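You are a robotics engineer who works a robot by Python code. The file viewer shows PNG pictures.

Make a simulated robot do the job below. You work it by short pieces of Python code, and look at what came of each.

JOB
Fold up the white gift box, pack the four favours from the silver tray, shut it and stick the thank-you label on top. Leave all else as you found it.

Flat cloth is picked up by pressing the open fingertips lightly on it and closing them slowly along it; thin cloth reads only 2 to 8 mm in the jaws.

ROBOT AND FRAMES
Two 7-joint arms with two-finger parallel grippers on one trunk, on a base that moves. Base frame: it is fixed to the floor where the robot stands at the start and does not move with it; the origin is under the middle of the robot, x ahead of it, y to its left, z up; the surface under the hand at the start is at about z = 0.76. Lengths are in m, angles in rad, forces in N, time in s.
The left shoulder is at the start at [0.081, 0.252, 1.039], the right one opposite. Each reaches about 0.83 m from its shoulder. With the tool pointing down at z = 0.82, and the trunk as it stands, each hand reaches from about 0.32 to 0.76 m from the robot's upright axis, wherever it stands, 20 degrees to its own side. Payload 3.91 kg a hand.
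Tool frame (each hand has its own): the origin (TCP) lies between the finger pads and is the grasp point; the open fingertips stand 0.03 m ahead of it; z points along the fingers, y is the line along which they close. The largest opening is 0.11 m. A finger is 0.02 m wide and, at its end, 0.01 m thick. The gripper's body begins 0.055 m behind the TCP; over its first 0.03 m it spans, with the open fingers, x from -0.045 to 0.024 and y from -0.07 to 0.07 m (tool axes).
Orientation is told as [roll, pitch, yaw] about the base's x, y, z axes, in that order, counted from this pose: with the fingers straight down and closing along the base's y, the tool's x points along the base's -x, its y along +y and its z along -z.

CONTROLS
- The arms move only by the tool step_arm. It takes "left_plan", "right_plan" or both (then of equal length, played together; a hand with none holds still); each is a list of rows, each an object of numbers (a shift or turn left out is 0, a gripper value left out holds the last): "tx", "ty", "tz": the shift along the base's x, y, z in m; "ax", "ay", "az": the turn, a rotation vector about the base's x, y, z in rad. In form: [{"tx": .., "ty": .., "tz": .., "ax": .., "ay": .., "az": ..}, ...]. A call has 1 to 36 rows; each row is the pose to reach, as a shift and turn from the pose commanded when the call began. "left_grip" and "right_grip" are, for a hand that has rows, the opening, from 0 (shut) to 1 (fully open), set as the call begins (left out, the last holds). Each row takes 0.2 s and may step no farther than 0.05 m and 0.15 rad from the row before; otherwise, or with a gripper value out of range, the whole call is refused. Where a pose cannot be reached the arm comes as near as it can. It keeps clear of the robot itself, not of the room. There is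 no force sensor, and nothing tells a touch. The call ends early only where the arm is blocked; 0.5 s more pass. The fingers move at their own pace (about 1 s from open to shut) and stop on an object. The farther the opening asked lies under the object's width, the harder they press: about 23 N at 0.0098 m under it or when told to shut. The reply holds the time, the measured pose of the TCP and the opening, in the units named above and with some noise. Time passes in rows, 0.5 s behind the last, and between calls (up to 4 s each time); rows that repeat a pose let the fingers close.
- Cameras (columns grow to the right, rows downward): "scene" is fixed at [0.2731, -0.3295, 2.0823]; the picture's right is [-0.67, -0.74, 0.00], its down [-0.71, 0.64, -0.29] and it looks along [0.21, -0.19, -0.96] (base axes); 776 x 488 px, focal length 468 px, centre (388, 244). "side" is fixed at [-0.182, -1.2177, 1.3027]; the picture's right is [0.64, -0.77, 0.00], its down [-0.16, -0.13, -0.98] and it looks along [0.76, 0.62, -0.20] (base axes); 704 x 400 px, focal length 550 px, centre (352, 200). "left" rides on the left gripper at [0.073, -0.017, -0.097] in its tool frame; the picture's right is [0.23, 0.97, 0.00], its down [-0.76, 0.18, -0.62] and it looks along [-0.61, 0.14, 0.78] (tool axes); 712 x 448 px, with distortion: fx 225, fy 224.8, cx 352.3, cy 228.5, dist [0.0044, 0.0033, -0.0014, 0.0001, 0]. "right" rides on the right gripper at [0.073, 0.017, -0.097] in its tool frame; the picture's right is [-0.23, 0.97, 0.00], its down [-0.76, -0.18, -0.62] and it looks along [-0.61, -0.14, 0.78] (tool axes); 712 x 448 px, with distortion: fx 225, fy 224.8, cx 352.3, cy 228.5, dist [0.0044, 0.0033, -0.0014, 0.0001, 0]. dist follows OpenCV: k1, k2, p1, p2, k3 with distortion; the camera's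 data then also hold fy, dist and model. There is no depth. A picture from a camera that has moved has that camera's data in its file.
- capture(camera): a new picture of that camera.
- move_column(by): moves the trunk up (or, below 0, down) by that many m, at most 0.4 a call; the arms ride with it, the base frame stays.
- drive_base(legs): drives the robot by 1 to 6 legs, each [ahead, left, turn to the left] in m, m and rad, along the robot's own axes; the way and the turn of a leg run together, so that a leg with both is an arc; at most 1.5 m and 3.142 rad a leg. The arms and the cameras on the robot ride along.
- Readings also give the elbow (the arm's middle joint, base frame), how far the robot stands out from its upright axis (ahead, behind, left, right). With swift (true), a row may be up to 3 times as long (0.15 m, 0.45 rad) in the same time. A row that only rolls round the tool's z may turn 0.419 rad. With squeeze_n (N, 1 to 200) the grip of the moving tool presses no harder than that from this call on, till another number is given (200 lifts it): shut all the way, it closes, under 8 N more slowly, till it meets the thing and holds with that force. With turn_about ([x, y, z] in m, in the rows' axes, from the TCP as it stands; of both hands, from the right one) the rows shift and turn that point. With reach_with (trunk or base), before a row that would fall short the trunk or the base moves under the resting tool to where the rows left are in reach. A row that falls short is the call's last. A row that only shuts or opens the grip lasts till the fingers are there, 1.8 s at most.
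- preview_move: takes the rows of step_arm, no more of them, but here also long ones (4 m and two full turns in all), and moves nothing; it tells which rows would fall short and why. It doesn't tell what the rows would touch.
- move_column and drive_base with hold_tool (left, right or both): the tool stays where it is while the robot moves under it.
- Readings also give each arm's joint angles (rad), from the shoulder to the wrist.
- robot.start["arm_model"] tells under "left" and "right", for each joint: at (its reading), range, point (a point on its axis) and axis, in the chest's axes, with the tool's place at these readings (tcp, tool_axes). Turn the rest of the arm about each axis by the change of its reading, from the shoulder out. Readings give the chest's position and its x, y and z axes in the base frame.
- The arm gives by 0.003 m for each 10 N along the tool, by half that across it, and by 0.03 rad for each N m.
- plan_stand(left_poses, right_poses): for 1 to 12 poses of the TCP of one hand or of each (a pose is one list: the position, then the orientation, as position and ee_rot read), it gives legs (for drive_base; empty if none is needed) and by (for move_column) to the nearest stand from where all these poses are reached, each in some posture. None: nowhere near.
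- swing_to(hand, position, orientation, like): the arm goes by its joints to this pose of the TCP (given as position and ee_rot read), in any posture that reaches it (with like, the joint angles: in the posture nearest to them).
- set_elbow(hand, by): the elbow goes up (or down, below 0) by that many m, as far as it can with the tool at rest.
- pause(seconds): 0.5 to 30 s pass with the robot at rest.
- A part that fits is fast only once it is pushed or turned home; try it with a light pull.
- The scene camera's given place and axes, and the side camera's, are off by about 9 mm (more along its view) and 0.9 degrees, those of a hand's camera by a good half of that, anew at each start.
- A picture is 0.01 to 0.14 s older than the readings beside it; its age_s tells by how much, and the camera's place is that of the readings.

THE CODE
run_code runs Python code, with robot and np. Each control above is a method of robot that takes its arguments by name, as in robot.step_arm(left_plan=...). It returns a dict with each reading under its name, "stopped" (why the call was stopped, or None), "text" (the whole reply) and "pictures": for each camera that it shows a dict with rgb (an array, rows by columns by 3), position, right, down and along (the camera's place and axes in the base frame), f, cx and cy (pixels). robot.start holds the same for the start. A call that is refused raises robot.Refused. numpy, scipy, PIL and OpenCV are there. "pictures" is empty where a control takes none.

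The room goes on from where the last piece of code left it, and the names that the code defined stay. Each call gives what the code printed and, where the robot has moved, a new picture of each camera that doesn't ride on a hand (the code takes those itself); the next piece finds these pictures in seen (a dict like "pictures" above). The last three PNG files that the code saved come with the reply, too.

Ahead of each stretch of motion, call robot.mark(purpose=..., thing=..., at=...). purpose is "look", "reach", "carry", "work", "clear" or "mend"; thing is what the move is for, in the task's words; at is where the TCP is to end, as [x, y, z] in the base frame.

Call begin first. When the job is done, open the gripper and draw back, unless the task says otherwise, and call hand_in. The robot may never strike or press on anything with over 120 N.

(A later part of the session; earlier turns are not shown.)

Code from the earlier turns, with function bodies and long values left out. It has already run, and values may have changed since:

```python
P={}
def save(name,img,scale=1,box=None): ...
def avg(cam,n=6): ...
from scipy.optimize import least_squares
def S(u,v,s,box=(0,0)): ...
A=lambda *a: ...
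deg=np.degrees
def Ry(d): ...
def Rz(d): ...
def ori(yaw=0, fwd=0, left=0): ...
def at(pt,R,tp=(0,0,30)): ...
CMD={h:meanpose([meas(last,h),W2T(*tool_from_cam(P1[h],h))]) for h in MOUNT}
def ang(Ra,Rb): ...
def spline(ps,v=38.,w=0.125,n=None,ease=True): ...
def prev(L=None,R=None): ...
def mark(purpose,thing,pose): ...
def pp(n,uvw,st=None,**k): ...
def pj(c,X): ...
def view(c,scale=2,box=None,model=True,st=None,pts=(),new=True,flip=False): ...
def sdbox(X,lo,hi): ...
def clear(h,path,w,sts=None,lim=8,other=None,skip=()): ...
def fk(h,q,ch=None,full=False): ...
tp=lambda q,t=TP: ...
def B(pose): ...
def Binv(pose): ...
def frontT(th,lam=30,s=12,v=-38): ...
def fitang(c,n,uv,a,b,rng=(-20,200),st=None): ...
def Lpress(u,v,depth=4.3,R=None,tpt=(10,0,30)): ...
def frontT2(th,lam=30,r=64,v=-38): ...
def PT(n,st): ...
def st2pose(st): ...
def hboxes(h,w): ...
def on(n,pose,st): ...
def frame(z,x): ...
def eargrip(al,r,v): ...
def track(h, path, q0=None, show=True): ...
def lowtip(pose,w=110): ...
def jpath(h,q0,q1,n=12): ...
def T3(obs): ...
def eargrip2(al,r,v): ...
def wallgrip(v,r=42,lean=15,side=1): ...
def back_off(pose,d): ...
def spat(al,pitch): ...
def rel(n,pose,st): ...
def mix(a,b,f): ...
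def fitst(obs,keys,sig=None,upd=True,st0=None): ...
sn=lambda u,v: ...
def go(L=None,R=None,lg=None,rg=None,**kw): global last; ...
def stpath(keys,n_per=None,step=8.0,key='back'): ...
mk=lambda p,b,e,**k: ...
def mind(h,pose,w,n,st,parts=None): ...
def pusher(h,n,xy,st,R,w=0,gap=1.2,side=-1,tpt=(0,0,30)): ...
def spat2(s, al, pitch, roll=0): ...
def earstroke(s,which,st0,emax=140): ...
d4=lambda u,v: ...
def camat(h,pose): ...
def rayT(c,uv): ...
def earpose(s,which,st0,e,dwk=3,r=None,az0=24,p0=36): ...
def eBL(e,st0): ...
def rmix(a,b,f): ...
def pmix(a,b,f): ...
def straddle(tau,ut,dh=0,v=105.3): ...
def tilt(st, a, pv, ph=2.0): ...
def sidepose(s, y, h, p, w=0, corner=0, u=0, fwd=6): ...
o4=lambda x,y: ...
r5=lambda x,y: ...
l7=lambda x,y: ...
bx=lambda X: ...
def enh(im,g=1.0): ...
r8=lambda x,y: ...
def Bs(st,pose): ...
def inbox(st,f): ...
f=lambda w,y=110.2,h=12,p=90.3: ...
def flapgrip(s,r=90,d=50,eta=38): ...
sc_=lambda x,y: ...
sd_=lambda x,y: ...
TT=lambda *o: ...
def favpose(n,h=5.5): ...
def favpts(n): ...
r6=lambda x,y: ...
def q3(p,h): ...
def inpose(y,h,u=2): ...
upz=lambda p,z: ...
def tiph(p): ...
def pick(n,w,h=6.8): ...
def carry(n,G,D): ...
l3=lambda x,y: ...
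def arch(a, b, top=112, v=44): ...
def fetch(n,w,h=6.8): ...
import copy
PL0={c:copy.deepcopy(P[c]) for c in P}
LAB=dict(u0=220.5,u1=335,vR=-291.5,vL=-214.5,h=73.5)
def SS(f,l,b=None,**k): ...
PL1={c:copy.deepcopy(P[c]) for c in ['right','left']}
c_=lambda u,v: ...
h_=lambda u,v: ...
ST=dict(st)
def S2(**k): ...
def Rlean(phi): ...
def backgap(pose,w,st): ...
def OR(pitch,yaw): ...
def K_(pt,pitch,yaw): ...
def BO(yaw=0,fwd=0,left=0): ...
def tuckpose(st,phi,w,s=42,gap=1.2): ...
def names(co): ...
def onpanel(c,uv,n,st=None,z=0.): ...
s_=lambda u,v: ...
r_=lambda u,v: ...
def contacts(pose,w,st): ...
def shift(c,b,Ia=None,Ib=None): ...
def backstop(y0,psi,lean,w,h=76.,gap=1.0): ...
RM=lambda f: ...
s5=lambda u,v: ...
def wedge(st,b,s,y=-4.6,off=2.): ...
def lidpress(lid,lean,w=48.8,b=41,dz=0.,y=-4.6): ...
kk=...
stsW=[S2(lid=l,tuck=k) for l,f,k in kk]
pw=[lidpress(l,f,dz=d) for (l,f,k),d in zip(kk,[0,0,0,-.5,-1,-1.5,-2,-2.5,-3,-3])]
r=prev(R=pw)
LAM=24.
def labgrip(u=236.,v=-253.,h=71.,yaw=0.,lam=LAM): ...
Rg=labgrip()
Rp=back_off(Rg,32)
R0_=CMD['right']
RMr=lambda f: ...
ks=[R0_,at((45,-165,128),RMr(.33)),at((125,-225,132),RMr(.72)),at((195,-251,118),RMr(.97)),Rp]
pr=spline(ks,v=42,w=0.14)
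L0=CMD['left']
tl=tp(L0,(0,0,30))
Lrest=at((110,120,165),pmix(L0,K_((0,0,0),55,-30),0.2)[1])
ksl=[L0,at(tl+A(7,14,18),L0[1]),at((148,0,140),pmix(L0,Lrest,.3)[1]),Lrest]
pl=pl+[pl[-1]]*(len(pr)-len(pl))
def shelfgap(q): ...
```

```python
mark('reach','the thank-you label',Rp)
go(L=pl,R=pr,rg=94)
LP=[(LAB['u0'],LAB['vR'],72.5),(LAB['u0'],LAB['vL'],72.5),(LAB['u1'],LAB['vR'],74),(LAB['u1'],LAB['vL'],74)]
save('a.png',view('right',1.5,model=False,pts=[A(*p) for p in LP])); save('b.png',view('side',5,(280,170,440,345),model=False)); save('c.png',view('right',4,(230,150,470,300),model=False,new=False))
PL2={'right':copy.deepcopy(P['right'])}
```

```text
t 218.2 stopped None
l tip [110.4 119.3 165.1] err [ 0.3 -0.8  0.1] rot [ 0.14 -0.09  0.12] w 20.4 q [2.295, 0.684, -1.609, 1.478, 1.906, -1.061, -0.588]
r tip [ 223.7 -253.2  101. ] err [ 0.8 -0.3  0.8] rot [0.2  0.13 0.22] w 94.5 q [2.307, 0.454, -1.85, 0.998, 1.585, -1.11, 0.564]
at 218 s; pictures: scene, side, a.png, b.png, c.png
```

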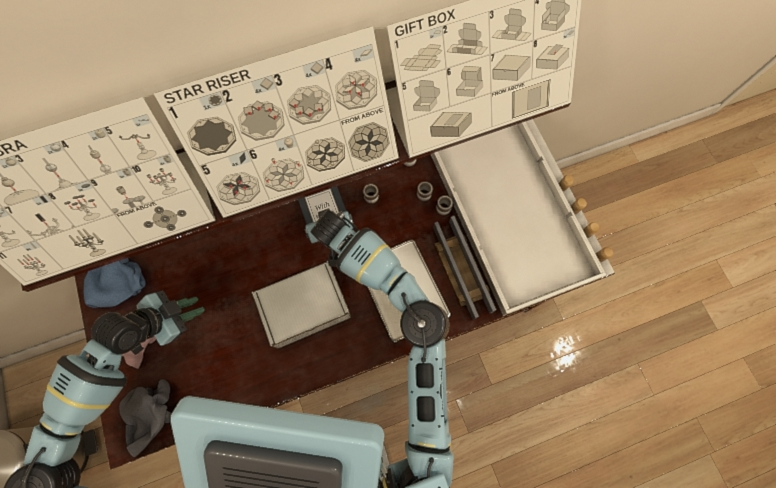

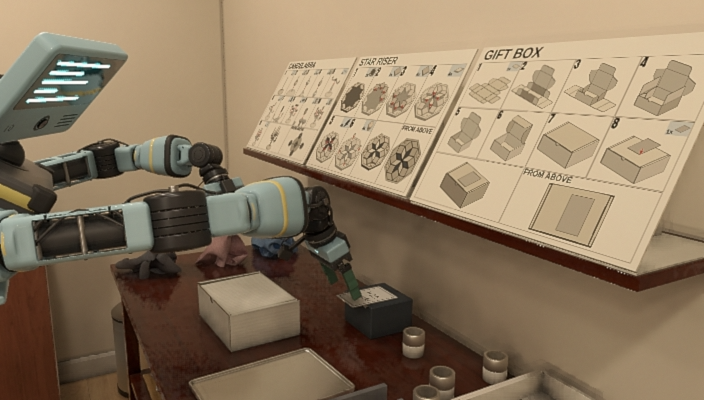

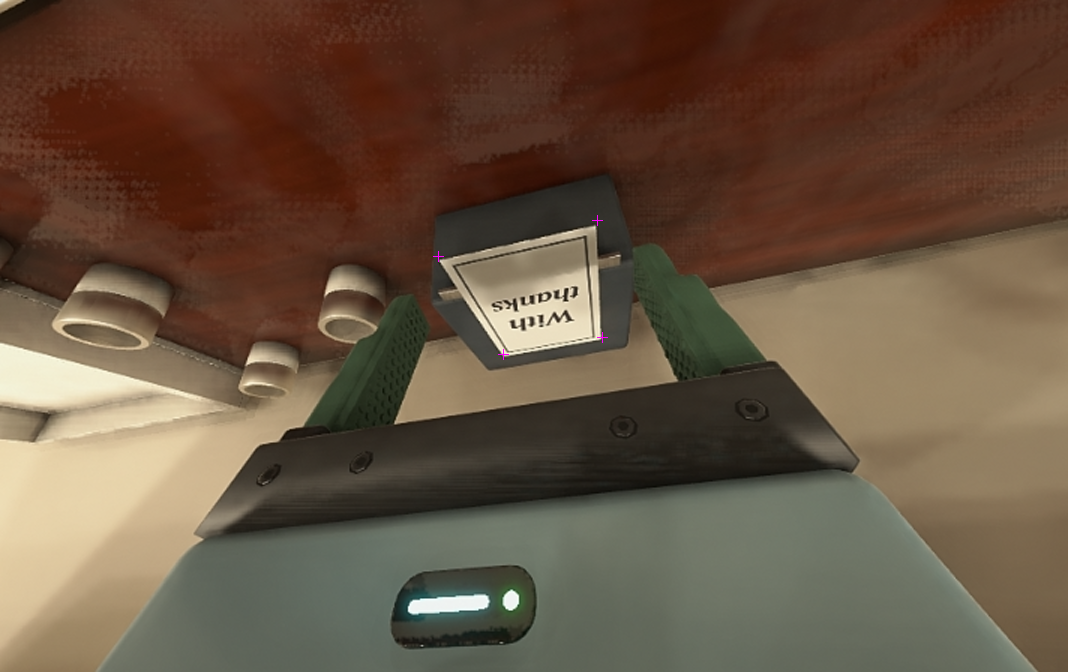

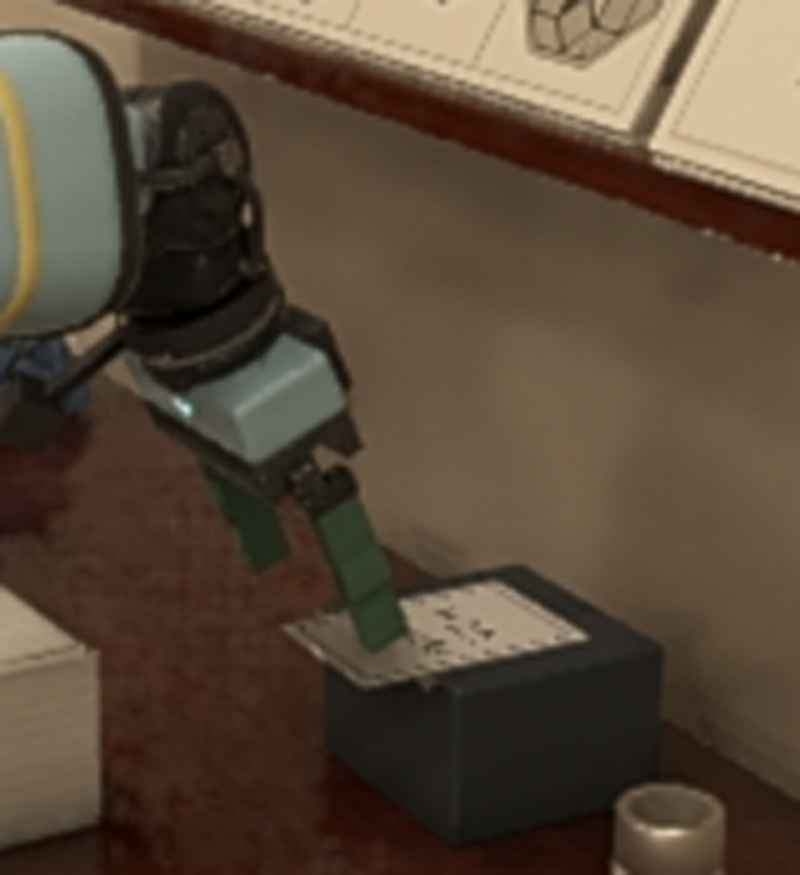

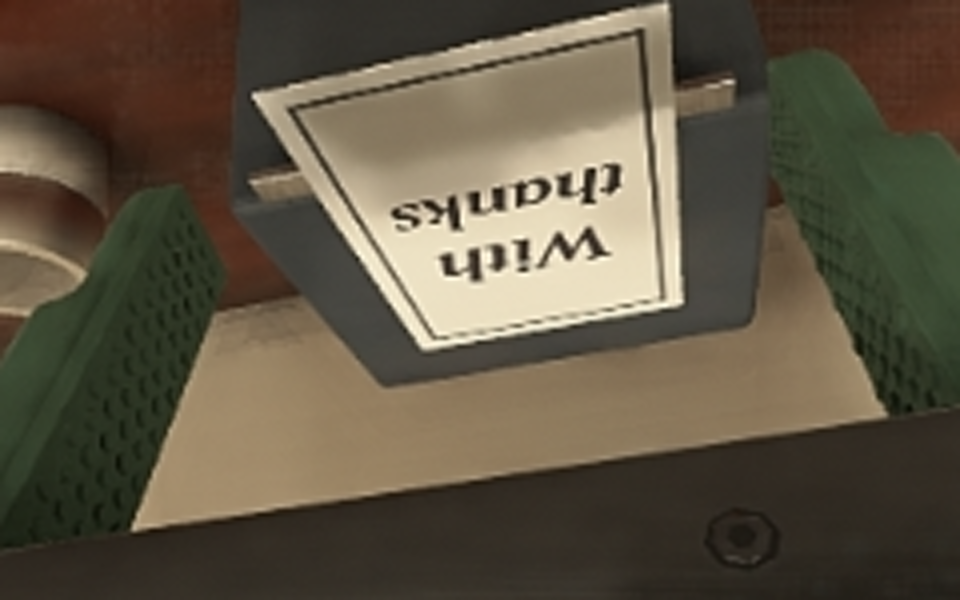

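```python
def pjS(pic,c,X):
    old=P[c]; P[c]=pic
    try: return pj(c,np.atleast_2d(X))[0]
    finally: P[c]=old
a0=lambda u,v:S(u,v,4,(40,0)); a2=lambda u,v:S(u,v,4,(230,150)); sd_=lambda u,v:S(u,v,10,(325,270)); sc_=lambda u,v:S(u,v,12,(290,175))
VW=[(PL0['right'],'right',{'FR':a0(718,270),'FL':a0(901,511),'BR':a0(271,409),'BL':a0(564,605)}),
(PL1['right'],'right',{'FR':h_(265,111),'FL':h_(368,216),'BR':h_(48,177),'BL':h_(219,260)}),
(PL2['right'],'right',{'FR':a2(251,92),'FL':a2(668,0),'BR':a2(421,352),'BL':a2(684,305)}),
(PL0['side'],'side',{'FR':sd_(278,378),'FL':sd_(113,257),'BR':sd_(733,274),'BL':sd_(541,158)}),
(PL0['scene'],'scene',{'FL':sc_(328,700),'BR':sc_(486,163),'BL':sc_(178,268)})]
def labc(x):
    u,v,h,yaw,pit,Lw,Ww=x; R=Rz(yaw)@Ry(-pit)
    return {k:A(u,v,h)+R@A(a*Lw,b*Ww/2,0) for k,(a,b) in dict(FR=(0,-1),FL=(0,1),BR=(1,-1),BL=(1,1)).items()}
for sel in ([0,1,2],[0,1,2,3,4],[2,3],[3,4]):
    f=lambda x:np.concatenate([pjS(VW[i][0],VW[i][1],labc(x)[k])-uv for i in sel for k,uv in VW[i][2].items()])
    s=least_squares(f,[221,-253,73,0,0,114,77]); print(sel,np.round(s.x,1),'rms',np.round(np.sqrt((s.fun**2).mean()),2))
for nm,o in [('bladeFR',[(0,a0(570,245)),(1,h_(184,99)),(2,a2(249,178))]),('bladeBR',[(0,a0(545,257)),(1,h_(171,108)),(2,a2(264,200))]),('bladeFL',[(0,a0(851,553)),(1,h_(346,238)),(2,a2(735,80))])]:
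    s=least_squares(lambda x:np.concatenate([pjS(VW[i][0],'right',x)-uv for i,uv in o]),[245,-300,72]); print(nm,np.round(s.x,1),np.round(np.abs(s.fun).max(),1))
```

```text
[0, 1, 2] [ 221.2 -253.4   73.6   -0.2    1.   113.7   75.9] rms 0.57
[0, 1, 2, 3, 4] [ 221.1 -253.4   73.6   -0.2    1.   113.7   76. ] rms 0.54
[2, 3] [ 221.5 -253.6   73.6    0.     1.   113.7   76.3] rms 0.36
[3, 4] [ 219.5 -253.9   73.    -0.     1.1  114.7   77.9] rms 0.25
bladeFR [ 245.7 -303.5   72.9] 0.5
bladeBR [ 252.2 -303.1   74.4] 1.5
bladeFL [ 246.3 -203.4   73.9] 0.9
at 218 s; pictures: none, as the robot has not moved
```

```python
x0=[221.2,-253.4,73.6,-0.1,1.0,113.7,76.1]; C_=labc(x0)
from scipy.ndimage import map_coordinates
def edgeprof(pic,c,a,b,n=20):
    im=pic['rgb'].astype(float).mean(2); out=[]
    for f in np.linspace(.03,.97,n):
        X=a+f*(b-a); p=pjS(pic,c,X); d=pjS(pic,c,X+(b-a)*.01)-p; d/=np.linalg.norm(d); nrm=A(-d[1],d[0])
        ctr=pjS(pic,c,A(X[0],-253.4,X[2]))
        if (ctr-p)@nrm>0: nrm=-nrm
        ss=np.linspace(-1.6,3,47); prof=np.mean([map_coordinates(im,(p+np.outer(ss,nrm)+k*d)[:,::-1].T,order=1) for k in np.linspace(-1.5,1.5,7)],0)
        hi=prof[:15].max(); lo=prof[-6:].mean(); i0=np.argmax(prof[:15]); i=i0+np.argmax(prof[i0:]<(hi+lo)/2)
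        e=np.interp((hi+lo)/2,[prof[i],prof[i-1]],[ss[i],ss[i-1]])
        sens=(pjS(pic,c,X+A(0,0,1))-p)@nrm
        out.append((X[0],X[2]+e/sens,sens))
    return np.array(out)
for nm,pic,c,a,b in [('v0 R',PL0['right'],'right','FR','BR'),('v0 L',PL0['right'],'right','FL','BL'),('v1 R',PL1['right'],'right','FR','BR'),('v1 L',PL1['right'],'right','FL','BL'),('side R',PL0['side'],'side','FR','BR'),('side L',PL0['side'],'side','FL','BL')]:
    o=edgeprof(pic,c,C_[a],C_[b]); print(nm,'sens %.2f'%o[:,2].mean(),np.round(o[:,1],1))
print(np.round(o[:,0]))
P['right']=PL1['right']; save('a.png',view('right',5,(20,55,260,190),model=False,new=False)); P['right']=PL2['right']
```

```text
v0 R sens -0.78 [73.  73.2 73.3 73.5 73.5 74.3 74.3 74.3 74.2 74.5 74.4 74.2 74.4 74.3 74.4 74.5 74.2 74.3 74.3 74.5]
v0 L sens 0.65 [73.8 74.  74.3 74.2 74.4 74.6 74.8 74.6 74.7 74.8 74.8 74.7 74.8 74.9 74.8 74.7 74.8 74.9 74.8 74.9]
v1 R sens -1.02 [74.1 74.1 74.3 74.4 75.  75.1 75.  75.  75.1 75.  75.1 75.  75.1 75.  74.9 75.1 74.9 74.9 75.1 75.1]
v1 L sens 0.80 [74.2 74.3 74.5 74.5 74.9 75.  74.9 75.1 75.1 74.9 75.1 75.1 74.9 75.  75.1 74.9 75.  75.1 75.  75.1]
side R sens -0.42 [72.9 72.8 72.9 73.1 73.4 73.9 73.6 73.9 73.7 74.  73.9 74.1 73.7 73.7 73.7 73.7 74.  73.8 73.7 73.3]
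side L sens 0.40 [74.4 74.8 74.5 74.9 74.9 75.2 75.1 75.2 75.3 75.1 75.3 75.1 75.4 75.2 75.2 75.2 74.8 75.  74.7 73.9]
[225. 230. 236. 242. 247. 253. 258. 264. 270. 275. 281. 287. 292. 298. 303. 309. 315. 320. 326. 332.]
at 218 s; pictures: a.png
```

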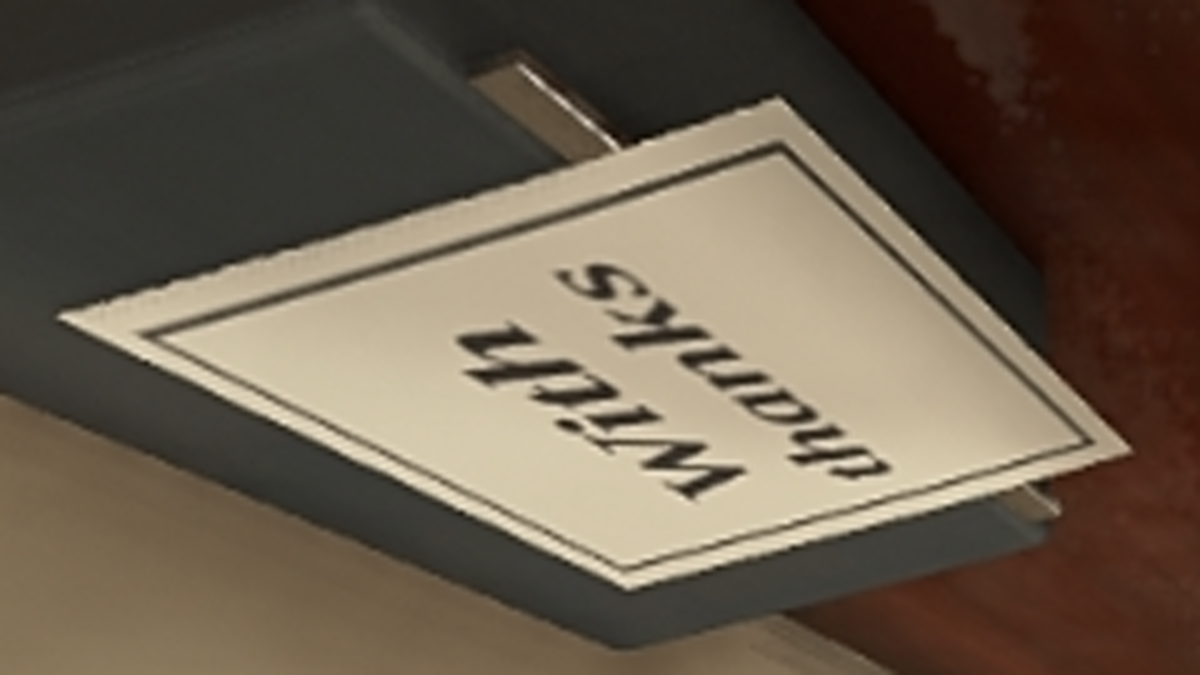

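```python
def rect(pic,c,sc=4):
    U,V=np.meshgrid(np.arange(340,216,-1/sc),np.arange(-211,-296,-1/sc),indexing='ij'); H=np.interp(U,[221,252,340],[73.7,74.7,74.7])
    old=P[c]; P[c]=pic; q=pj(c,np.c_[U.ravel(),V.ravel(),H.ravel()]); P[c]=old
    im=pic['rgb'].astype(float).mean(2); o=map_coordinates(im,q[:,::-1].T,order=3,mode='nearest').reshape(U.shape)
    m=np.percentile(o[40:-40,40:-40],70); return np.clip((o/m-0.75)/0.35,0,1)*255
ims=[rect(PL0['right'],'right'),rect(PL1['right'],'right'),rect(PL0['scene'],'scene'),rect(PL0['side'],'side')]
save('a.png',np.repeat(np.hstack(ims)[...,None],3,2).astype(np.uint8),1)
```

```text
at 218 s; pictures: a.png
```

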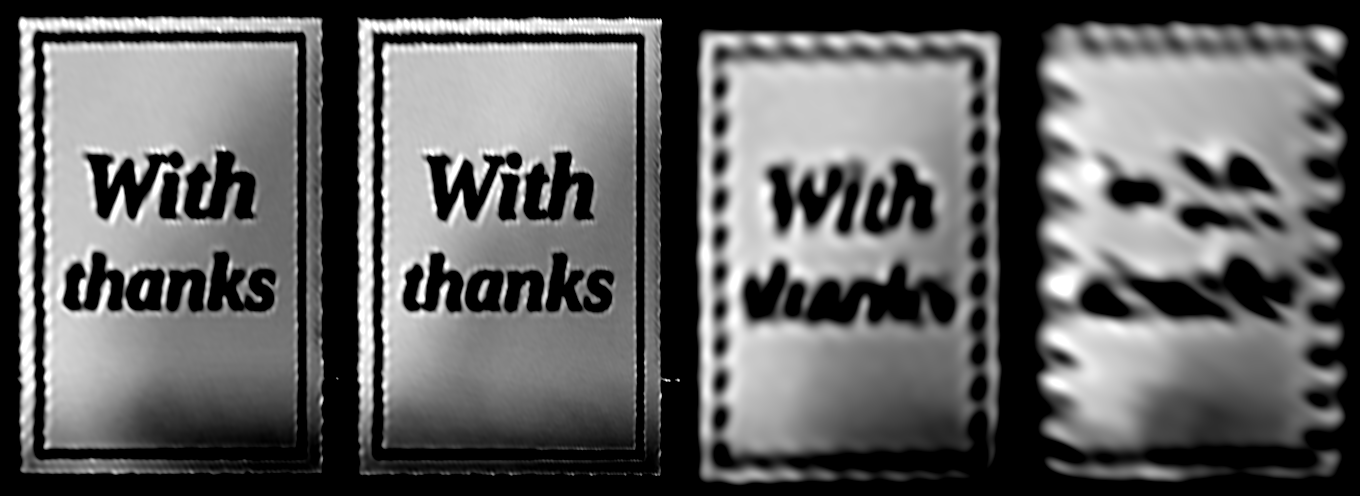

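```python
Rg=labgrip(235.,-253.3,71.2)
pr=spline([CMD['right'],Rg],n=3); pr=[pmix(CMD['right'],Rg,f) for f in (.45,.85,1.)]
mark('reach','the thank-you label',Rg)
go(R=pr,rg=88)
save('a.png',view('right',4,(230,130,470,300),model=False)); save('b.png',view('side',10,(320,260,420,340),model=False))
```

```text
t 219.1 stopped None
l tip [110.4 119.2 165.2] err [ 0.4 -0.9  0.2] rot [ 0.14 -0.09  0.11] w 20.4 q [2.295, 0.684, -1.609, 1.477, 1.906, -1.061, -0.588]
r tip [ 236.1 -253.4   71.8] err [ 1.2 -0.2  0.7] rot [0.07 0.11 0.09] w 87.5 q [2.243, 0.407, -1.834, 0.897, 1.578, -1.075, 0.517]
at 219 s; pictures: scene, side, a.png, b.png
```

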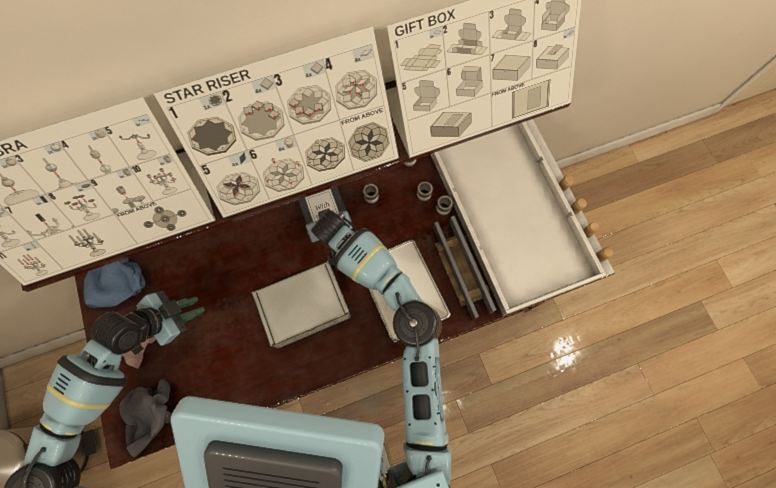

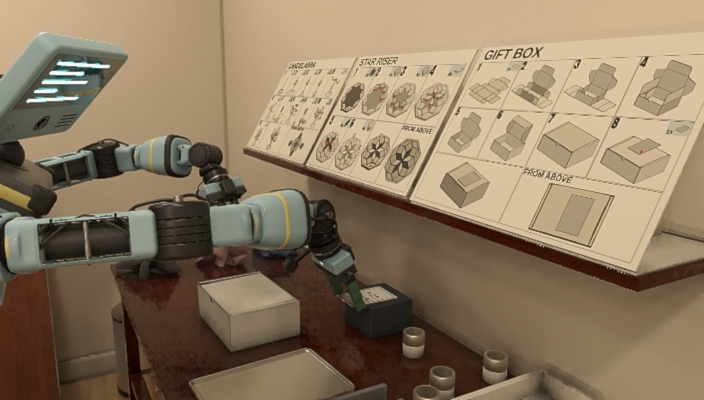

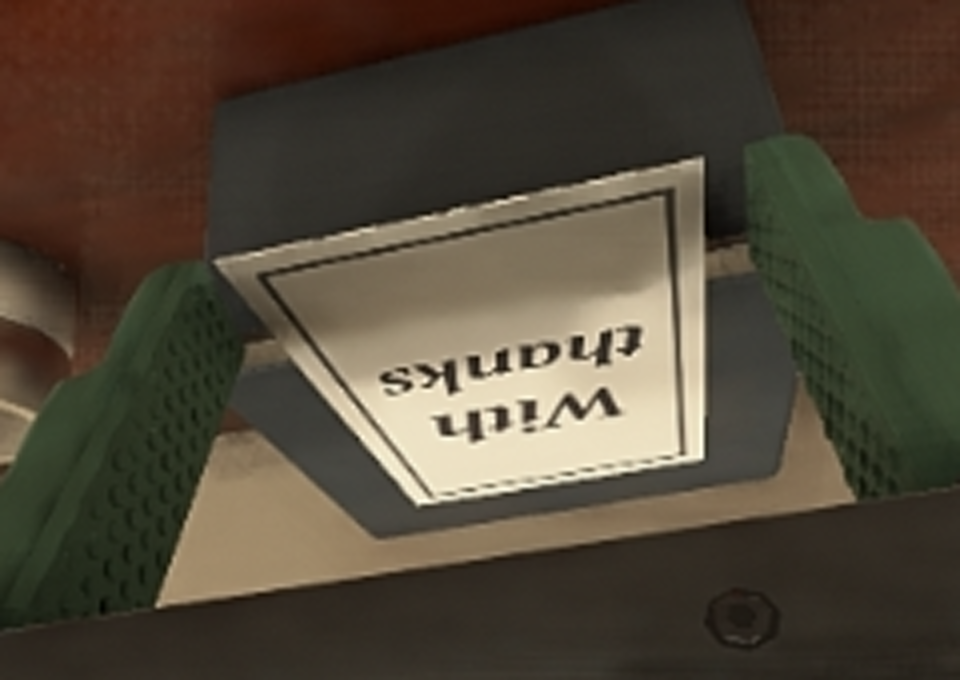

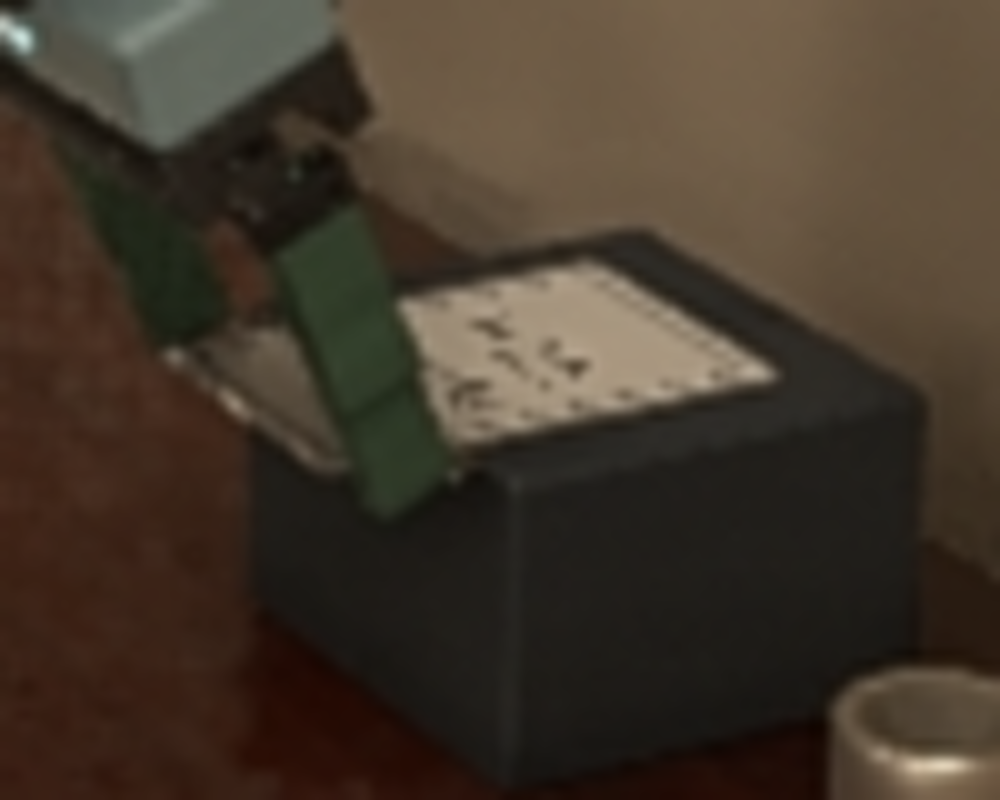

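```python
go(R=[Rg],rg=73)
save('a.png',view('right',4,(230,130,470,300),model=False)); save('b.png',view('side',10,(320,260,420,340),model=False))
```

```text
t 219.8 stopped None
l tip [110.4 119.1 165.1] err [ 0.3 -1.   0.1] rot [ 0.14 -0.08  0.11] w 20.4 q [2.295, 0.684, -1.609, 1.477, 1.906, -1.061, -0.588]
r tip [ 236.8 -253.8   71.2] err [ 1.8 -0.6  0. ] rot [0.06 0.11 0.1 ] w 76.1 q [2.241, 0.408, -1.836, 0.897, 1.576, -1.073, 0.518]
at 220 s; pictures: scene, side, a.png, b.png
```

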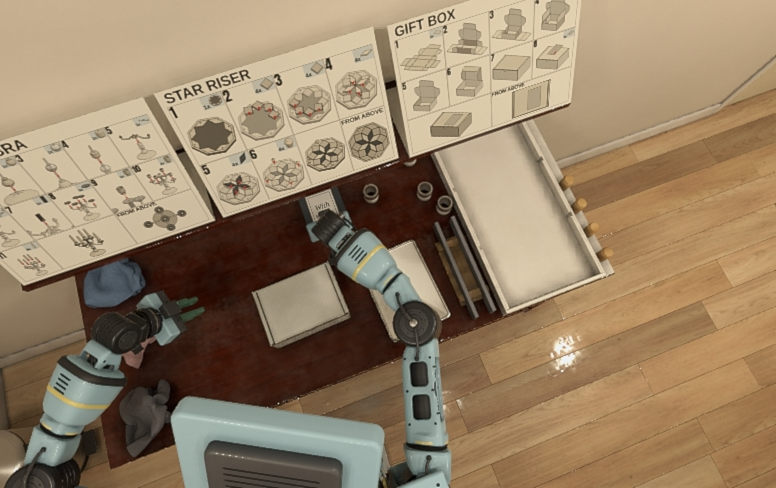

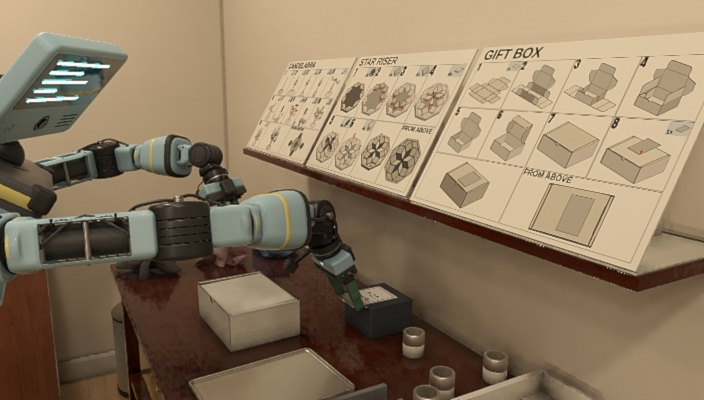

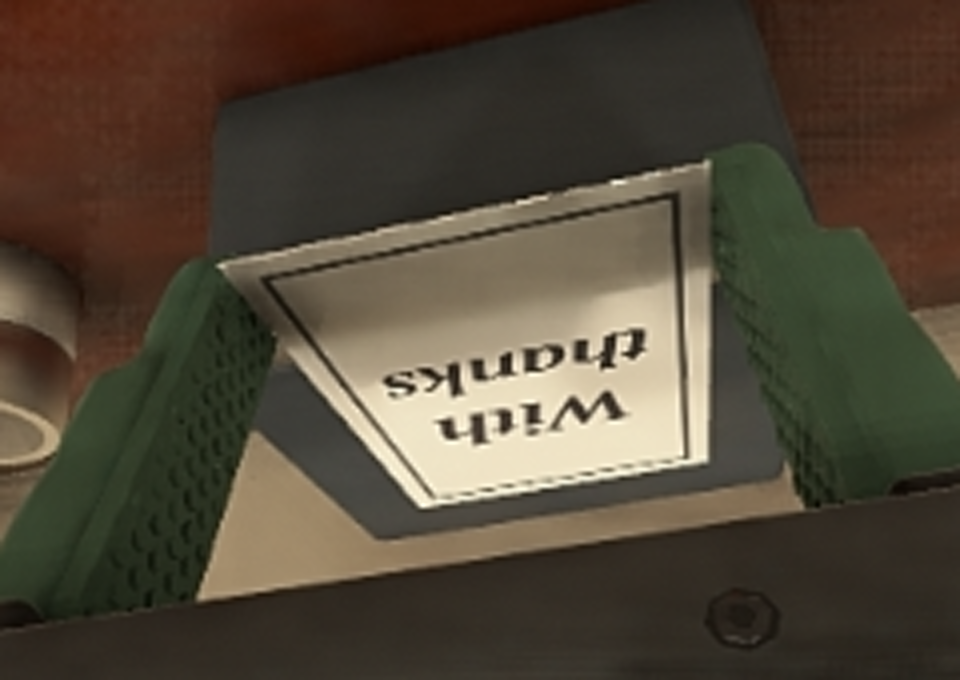

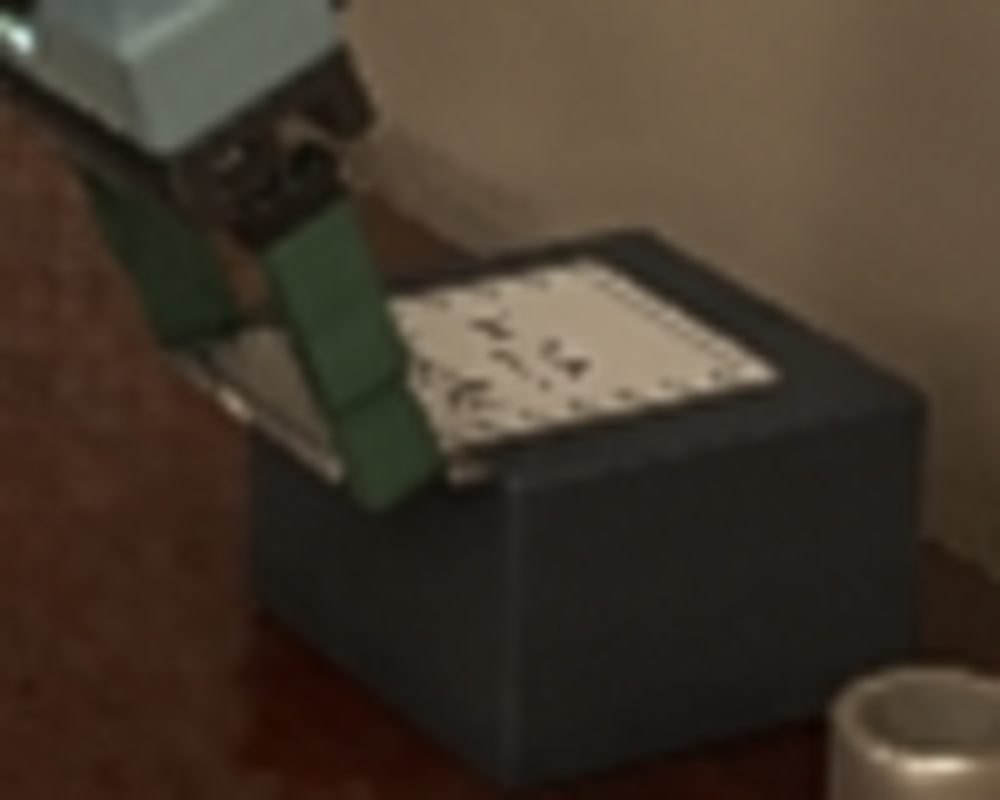

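```python
pr=[Rg,upz(Rg,4),upz(Rg,9),upz(Rg,14)]
mark('work','peel the thank-you label off its dispenser',pr[-1])
go(R=pr,rg=69.5)
save('a.png',view('right',4,(230,130,470,300),model=False)); save('b.png',view('side',10,(320,260,420,340),model=False))
```

```text
t 221.0 stopped None
l tip [110.3 119.4 165.1] err [ 0.2 -0.7  0.1] rot [ 0.14 -0.09  0.12] w 20.4 q [2.295, 0.684, -1.609, 1.477, 1.906, -1.061, -0.588]
r tip [ 236.4 -254.1   85. ] err [ 1.5 -0.9 -0.2] rot [0.06 0.1  0.14] w 69.5 q [2.26, 0.412, -1.826, 0.902, 1.578, -1.098, 0.515]
at 221 s; pictures: scene, side, a.png, b.png
```

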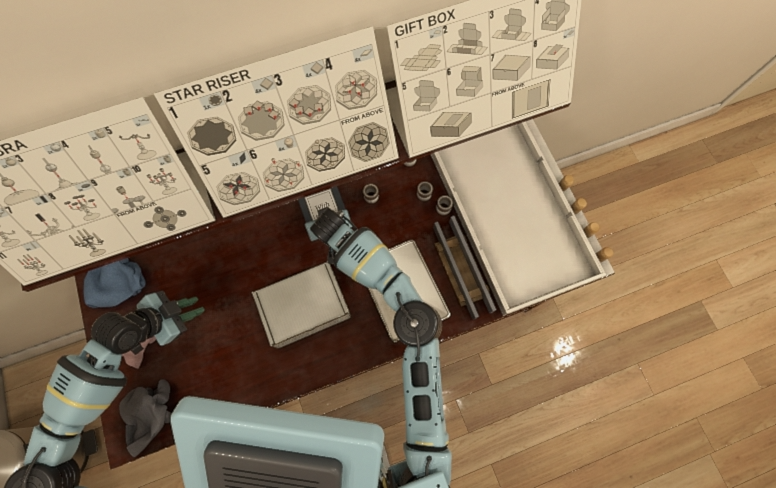

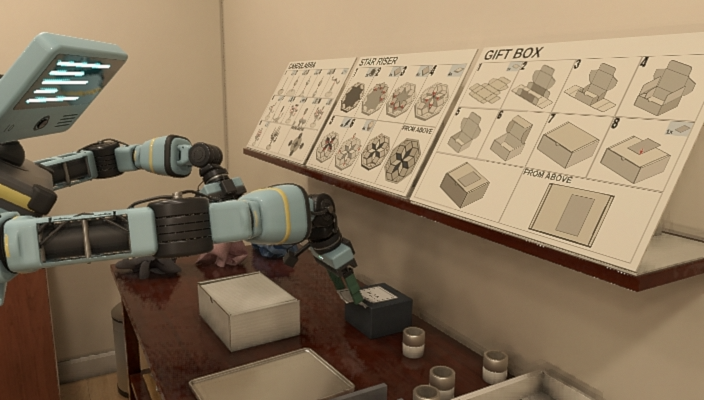

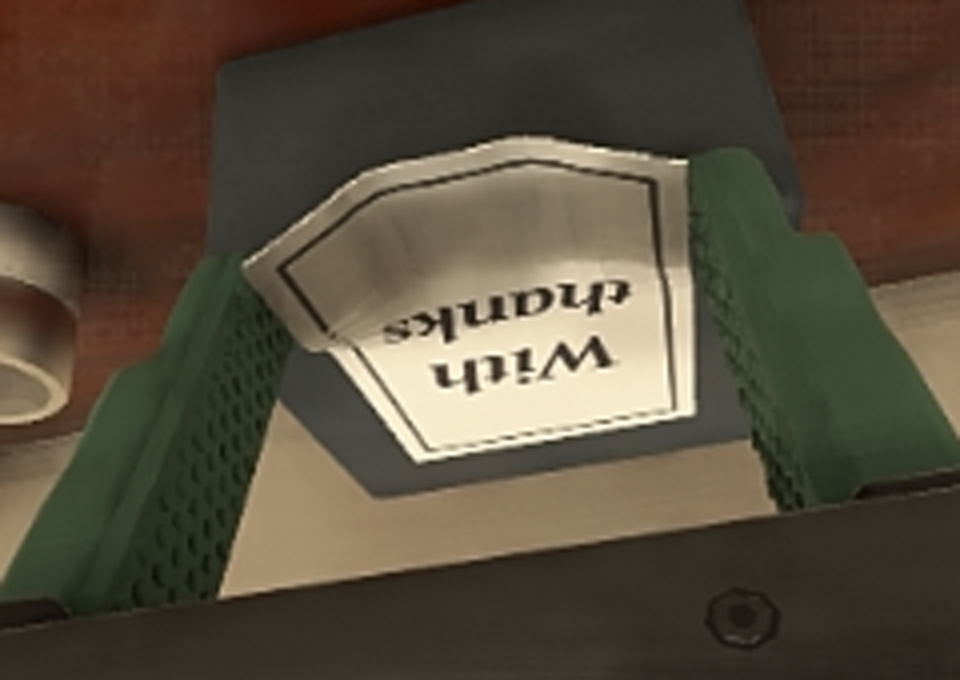

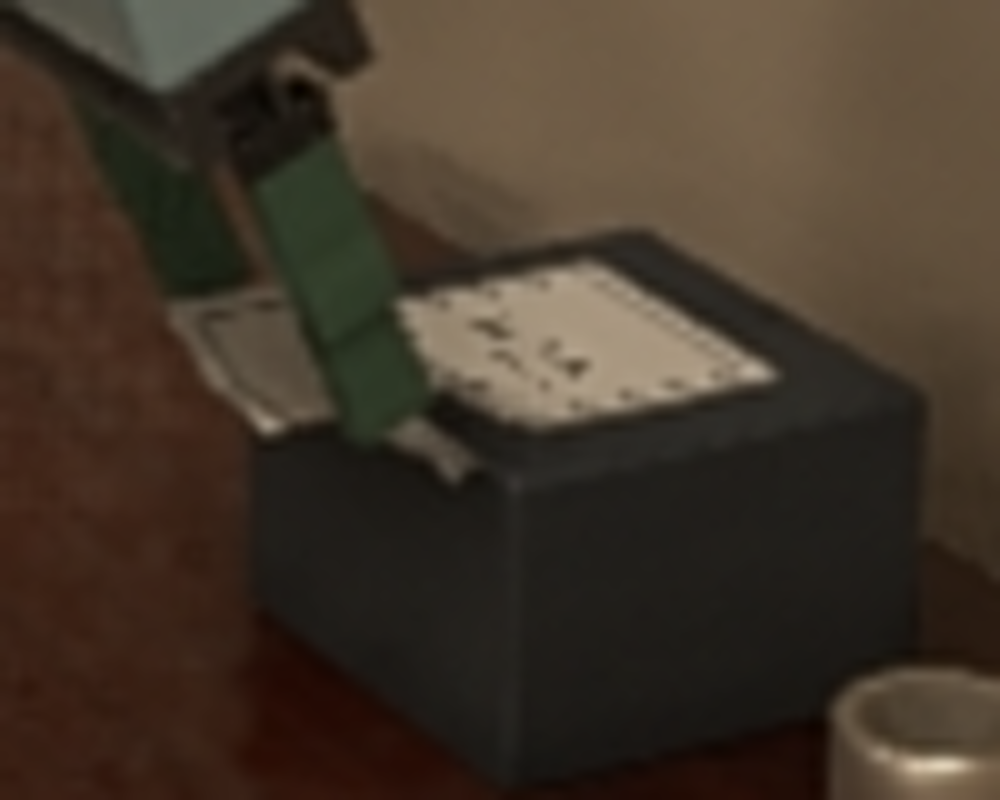

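```python
R0_=CMD['right']
pr=[upz(R0_,-2),(R0_[0]+A(-8,0,2),R0_[1]),(R0_[0]+A(-26,0,14),R0_[1])]
mark('mend','the thank-you label: let go of the edge grip',pr[-1])
go(R=pr[:1],rg=86)
save('a.png',view('right',4,(230,130,470,300),model=False)); save('b.png',view('side',10,(320,260,420,340),model=False))
```

```text
t 221.7 stopped None
l tip [110.5 119.2 165.1] err [ 0.4 -0.8  0.1] rot [ 0.14 -0.09  0.11] w 20.4 q [2.295, 0.684, -1.609, 1.477, 1.906, -1.061, -0.588]
r tip [ 235.7 -254.    83.5] err [ 0.8 -0.8  0.4] rot [0.08 0.14 0.14] w 85.8 q [2.257, 0.412, -1.826, 0.902, 1.578, -1.096, 0.517]
at 222 s; pictures: scene, side, a.png, b.png
```

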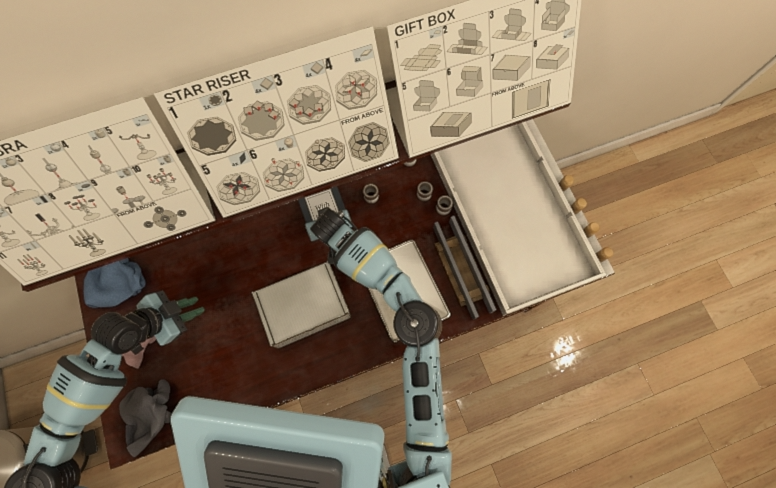

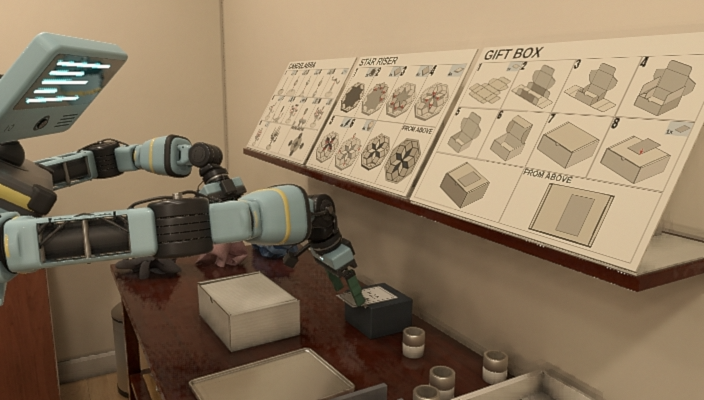

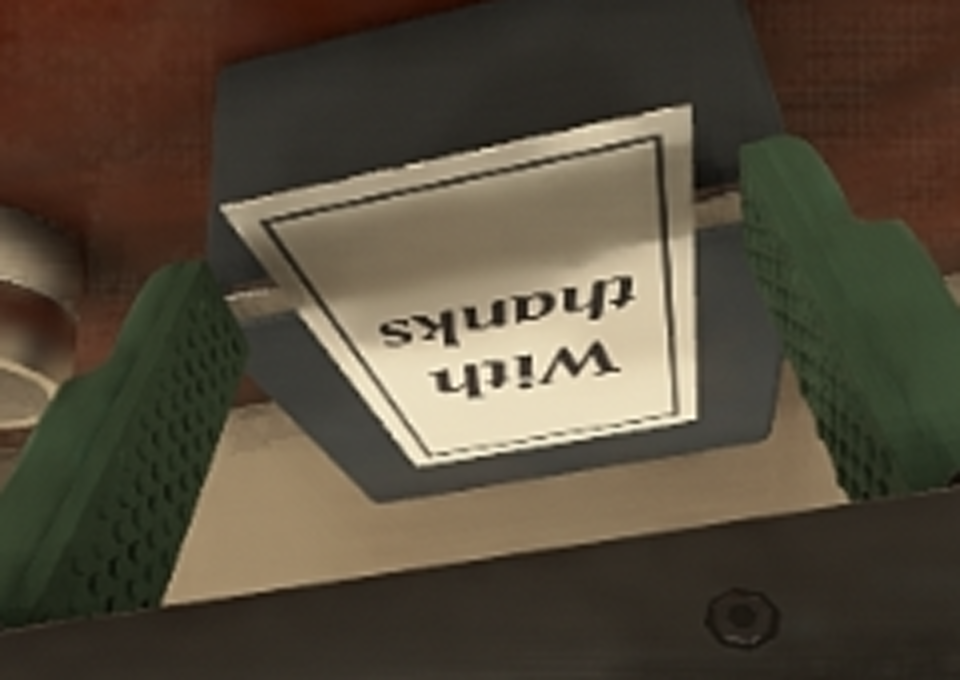

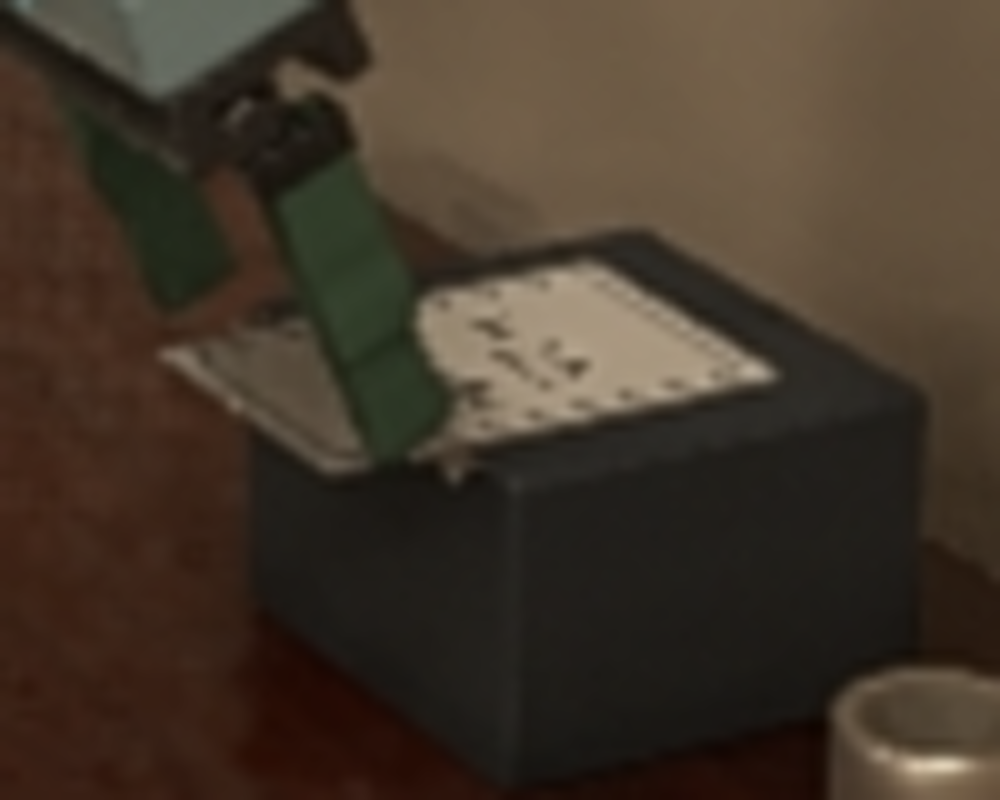

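```python
def pinchpose(u,v,h,p,yaw=0.): return at((u,v,h),Rz(yaw)@ori(90,90-p))
PP_=25.
Rg=pinchpose(240.,-253.5,75.5,PP_); Rp=pinchpose(207.,-253.5,82.,PP_)
R0_=CMD['right']; RMr=lambda f:pmix(R0_,Rp,f)[1]
ks=[R0_,at((218,-254,100),RMr(.08)),at((196,-256,108),RMr(.45)),at((192,-255,95),RMr(.85)),Rp]
pr=spline(ks,v=40,w=0.14); print(len(pr),[np.round(tp(p,(0,0,30))) for p in pr])
clear('right',pr[:3],80,lim=25); clear('right',pr+[Rg],30,lim=25)
# label, blade and dispenser as point sets
g_=lambda a,b,c:np.stack(np.meshgrid(a,b,c,indexing='ij'),-1).reshape(-1,3)
XL=g_(np.arange(221,336,2.),np.arange(-291.5,-215,2.),[74.]); XD=np.r_[g_(np.arange(246,253,1.),np.arange(-303,-203,2.),[72.,74.]),g_([252.],np.arange(-313,-195,3.),np.arange(0,75,3.)),g_(np.arange(252,361,3.),np.arange(-313,-195,3.),[74.])]
def gapto(X,pose,w): return min((round(float(sdbox((X-pose[0])@pose[1],*b).min()),1),k) for k,b in hboxes('right',w).items())
print([gapto(XL,p,w) for p,w in zip(pr,[86,70]+[30]*20)])
for f in (0,.3,.6,.8,1): p=pmix(Rp,Rg,f); print(f,gapto(XL,p,30),gapto(XD,p,30))
print(gapto(XD,Rg,1))
track('right',pr+[Rg]); prev(R=pr+[pmix(Rp,Rg,.5),Rg])
```

```text
14 [array([ 224., -254.,   95.]), array([ 214., -254.,  101.]), array([ 207., -255.,  103.]), array([ 202., -255.,  105.]), array([ 198., -256.,  106.]), array([ 196., -256.,  108.]), array([ 195., -256.,  108.]), array([ 193., -256.,  107.]), array([ 192., -256.,  104.]), array([ 192., -256.,  100.]), array([ 192., -255.,   96.]), array([ 196., -254.,   90.]), array([ 203., -254.,   85.]), array([ 207., -254.,   82.])]
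clear right {}
clear right {('body', 'lid'): (12.8, 11), ('body', 'flapR'): (12.8, 11), ('body', 'outR'): (1.3, 11), ('body', 'spR'): (1.3, 11), ('body', 'inR'): (7.6, 11), ('fin+', 'outR'): (23.1, 11), ('body', 'eBR'): (5.9, 11), ('fin+', 'spR'): (23.7, 11), ('body', 'back'): (17.3, 14), ('block', 'spR'): (19.5, 13), ('block', 'inR'): (19.5, 13), ('block', 'back'): (21.4, 13), ('block', 'lid'): (20.8, 13), ('block', 'eBR'): (22.7, 13), ('block', 'flapR'): (20.8, 13), ('block', 'outR'): (19.8, 13), ('neck', 'lid'): (23.5, 14), ('neck', 'eBR'): (24.9, 14), ('neck', 'flapR'): (23.5, 14), ('neck', 'outR'): (20.3, 14), ('neck', 'spR'): (20.1, 14), ('neck', 'inR'): (20.5, 14)}
[(16.6, 'tip+'), (25.0, 'tip+'), (29.9, 'tip+'), (33.1, 'tip+'), (35.9, 'tip+'), (38.1, 'tip+'), (39.5, 'tip+'), (39.8, 'tip+'), (39.0, 'tip+'), (37.7, 'tip+'), (36.1, 'tip+'), (31.2, 'tip+'), (24.0, 'tip+'), (21.1, 'tip+')]
0 (21.1, 'tip+') (39.2, 'tip-')
0.3 (12.9, 'tip+') (30.1, 'tip-')
0.6 (8.8, 'tip+') (21.9, 'tip-')
0.8 (7.2, 'tip+') (17.5, 'tip-')
1 (5.6, 'tip+') (15.1, 'tip-')
(6.1, 'tip-')
[ 2.3   0.46 -1.85  1.03  1.53 -1.09  0.55] err 0.0 wrist [ 130. -249.  293.] elbow [-149. -378.  322.]
[ 2.34  0.51 -1.9   1.18  1.44 -1.08  0.57] err 0.0 wrist [ 110. -241.  295.] elbow [-157. -393.  332.]
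[ 2.37  0.54 -1.94  1.28  1.35 -1.05  0.56] err 0.0 wrist [  93. -234.  290.] elbow [-162. -402.  338.]
[ 2.39  0.56 -1.97  1.37  1.26 -1.04  0.55] err 0.0 wrist [  78. -229.  285.] elbow [-167. -409.  343.]
[ 2.41  0.58 -2.    1.44  1.16 -1.02  0.53] err 0.0 wrist [  64. -226.  278.] elbow [-170. -415.  346.]
[ 2.41  0.6  -2.02  1.5   1.06 -1.01  0.51] err 0.0 wrist [  52. -224.  270.] elbow [-174. -420.  346.]
[ 2.41  0.62 -2.03  1.56  0.96 -1.    0.47] err 0.0 wrist [  40. -223.  261.] elbow [-177. -426.  345.]
[ 2.41  0.64 -2.04  1.61  0.85 -0.99  0.44] err 0.0 wrist [  29. -225.  250.] elbow [-180. -432.  341.]
[ 2.39  0.66 -2.06  1.65  0.73 -0.97  0.4 ] err 0.0 wrist [  19. -227.  237.] elbow [-183. -438.  336.]
[ 2.37  0.68 -2.07  1.69  0.62 -0.95  0.36] err 0.0 wrist [  11. -232.  223.] elbow [-186. -444.  330.]
[ 2.35  0.7  -2.08  1.71  0.5  -0.92  0.31] err 0.0 wrist [   4. -237.  209.] elbow [-189. -450.  323.]
[ 2.32  0.71 -2.09  1.71  0.39 -0.88  0.26] err 0.0 wrist [   2. -244.  194.] elbow [-190. -453.  315.]
[ 2.29  0.71 -2.08  1.68  0.31 -0.83  0.22] err 0.0 wrist [   5. -250.  181.] elbow [-190. -454.  306.]
[ 2.27  0.72 -2.07  1.66  0.27 -0.81  0.19] err 0.0 wrist [   8. -253.  175.] elbow [-190. -454.  301.]
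[ 2.23  0.65 -2.05  1.5   0.29 -0.73  0.16] err 0.0 wrist [  41. -253.  169.] elbow [-176. -435.  292.]
preview: every row is in reach
at 222 s; pictures: scene, side
```

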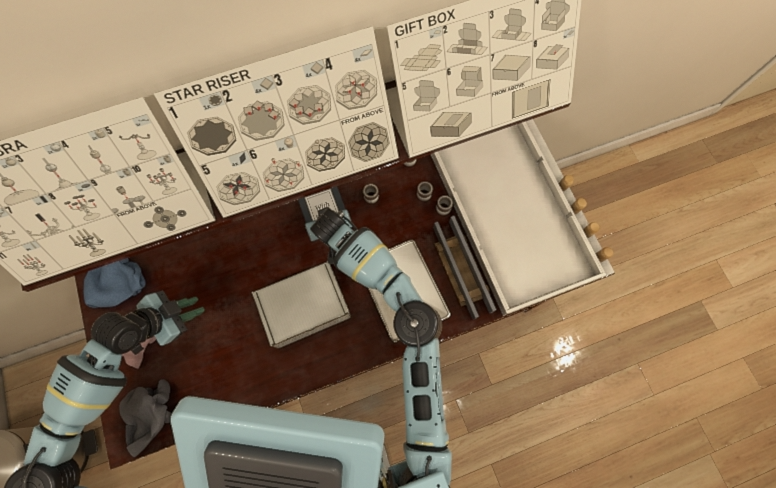

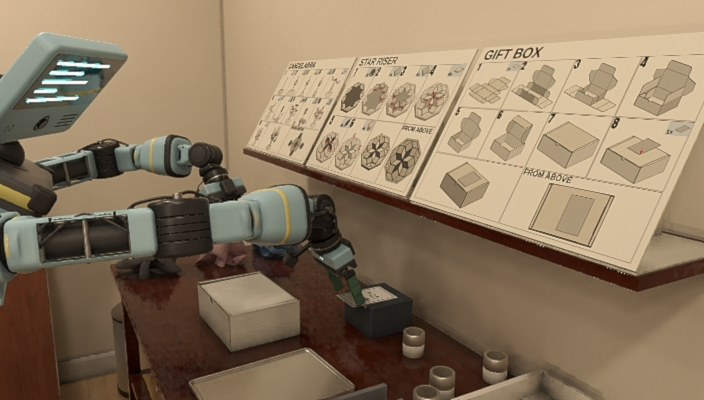

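```python
PP_=27.
Rg=pinchpose(240.,-254.,75.5,PP_); Rp=pinchpose(211.,-257.,82.,PP_)
RMr=lambda f:pmix(R0_,Rp,f)[1]
ks=[R0_,at((220,-257,100),RMr(.08)),at((204,-272,110),RMr(.45)),at((202,-272,99),RMr(.85)),Rp]
pr=spline(ks,v=40,w=0.14); print(len(pr))
dn=spline([R0_]+pr+[Rg],n=70,ease=False)
clear('right',dn,32,lim=18)
print([gapto(XL,p,w)[0] for p,w in zip(pr,[86,70]+[32]*20)])
r=prev(R=pr)
if 'every row is in reach' in r['text']:
    mark('reach','the thank-you label',Rp)
    go(R=pr,rg=32)
save('a.png',view('right',1.5,model=['outR','lid'])); save('b.png',view('side',6,(270,240,420,350),model=False))
```

```text
14
clear right {('body', 'outR'): (12.9, 69), ('body', 'spR'): (12.9, 69), ('body', 'eBR'): (16.7, 69), ('body', 'back'): (17.8, 69)}
[15.7, 24.0, 28.8, 31.5, 33.3, 34.5, 34.9, 34.5, 33.4, 31.6, 29.0, 24.2, 19.4, 18.4]
preview: every row is in reach
t 224.8 stopped None
l tip [110.5 119.2 165. ] err [ 0.4 -0.9  0. ] rot [ 0.14 -0.08  0.12] w 20.4 q [2.283, 0.684, -1.614, 1.477, 1.904, -1.054, -0.592]
r tip [ 210.5 -256.9   82.4] err [-0.5  0.2  0.4] rot [-0.25  0.03 -0.01] w 32.6 q [2.327, 0.682, -2.164, 1.632, 0.321, -0.766, 0.22]
at 225 s; pictures: scene, side, a.png, b.png
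```

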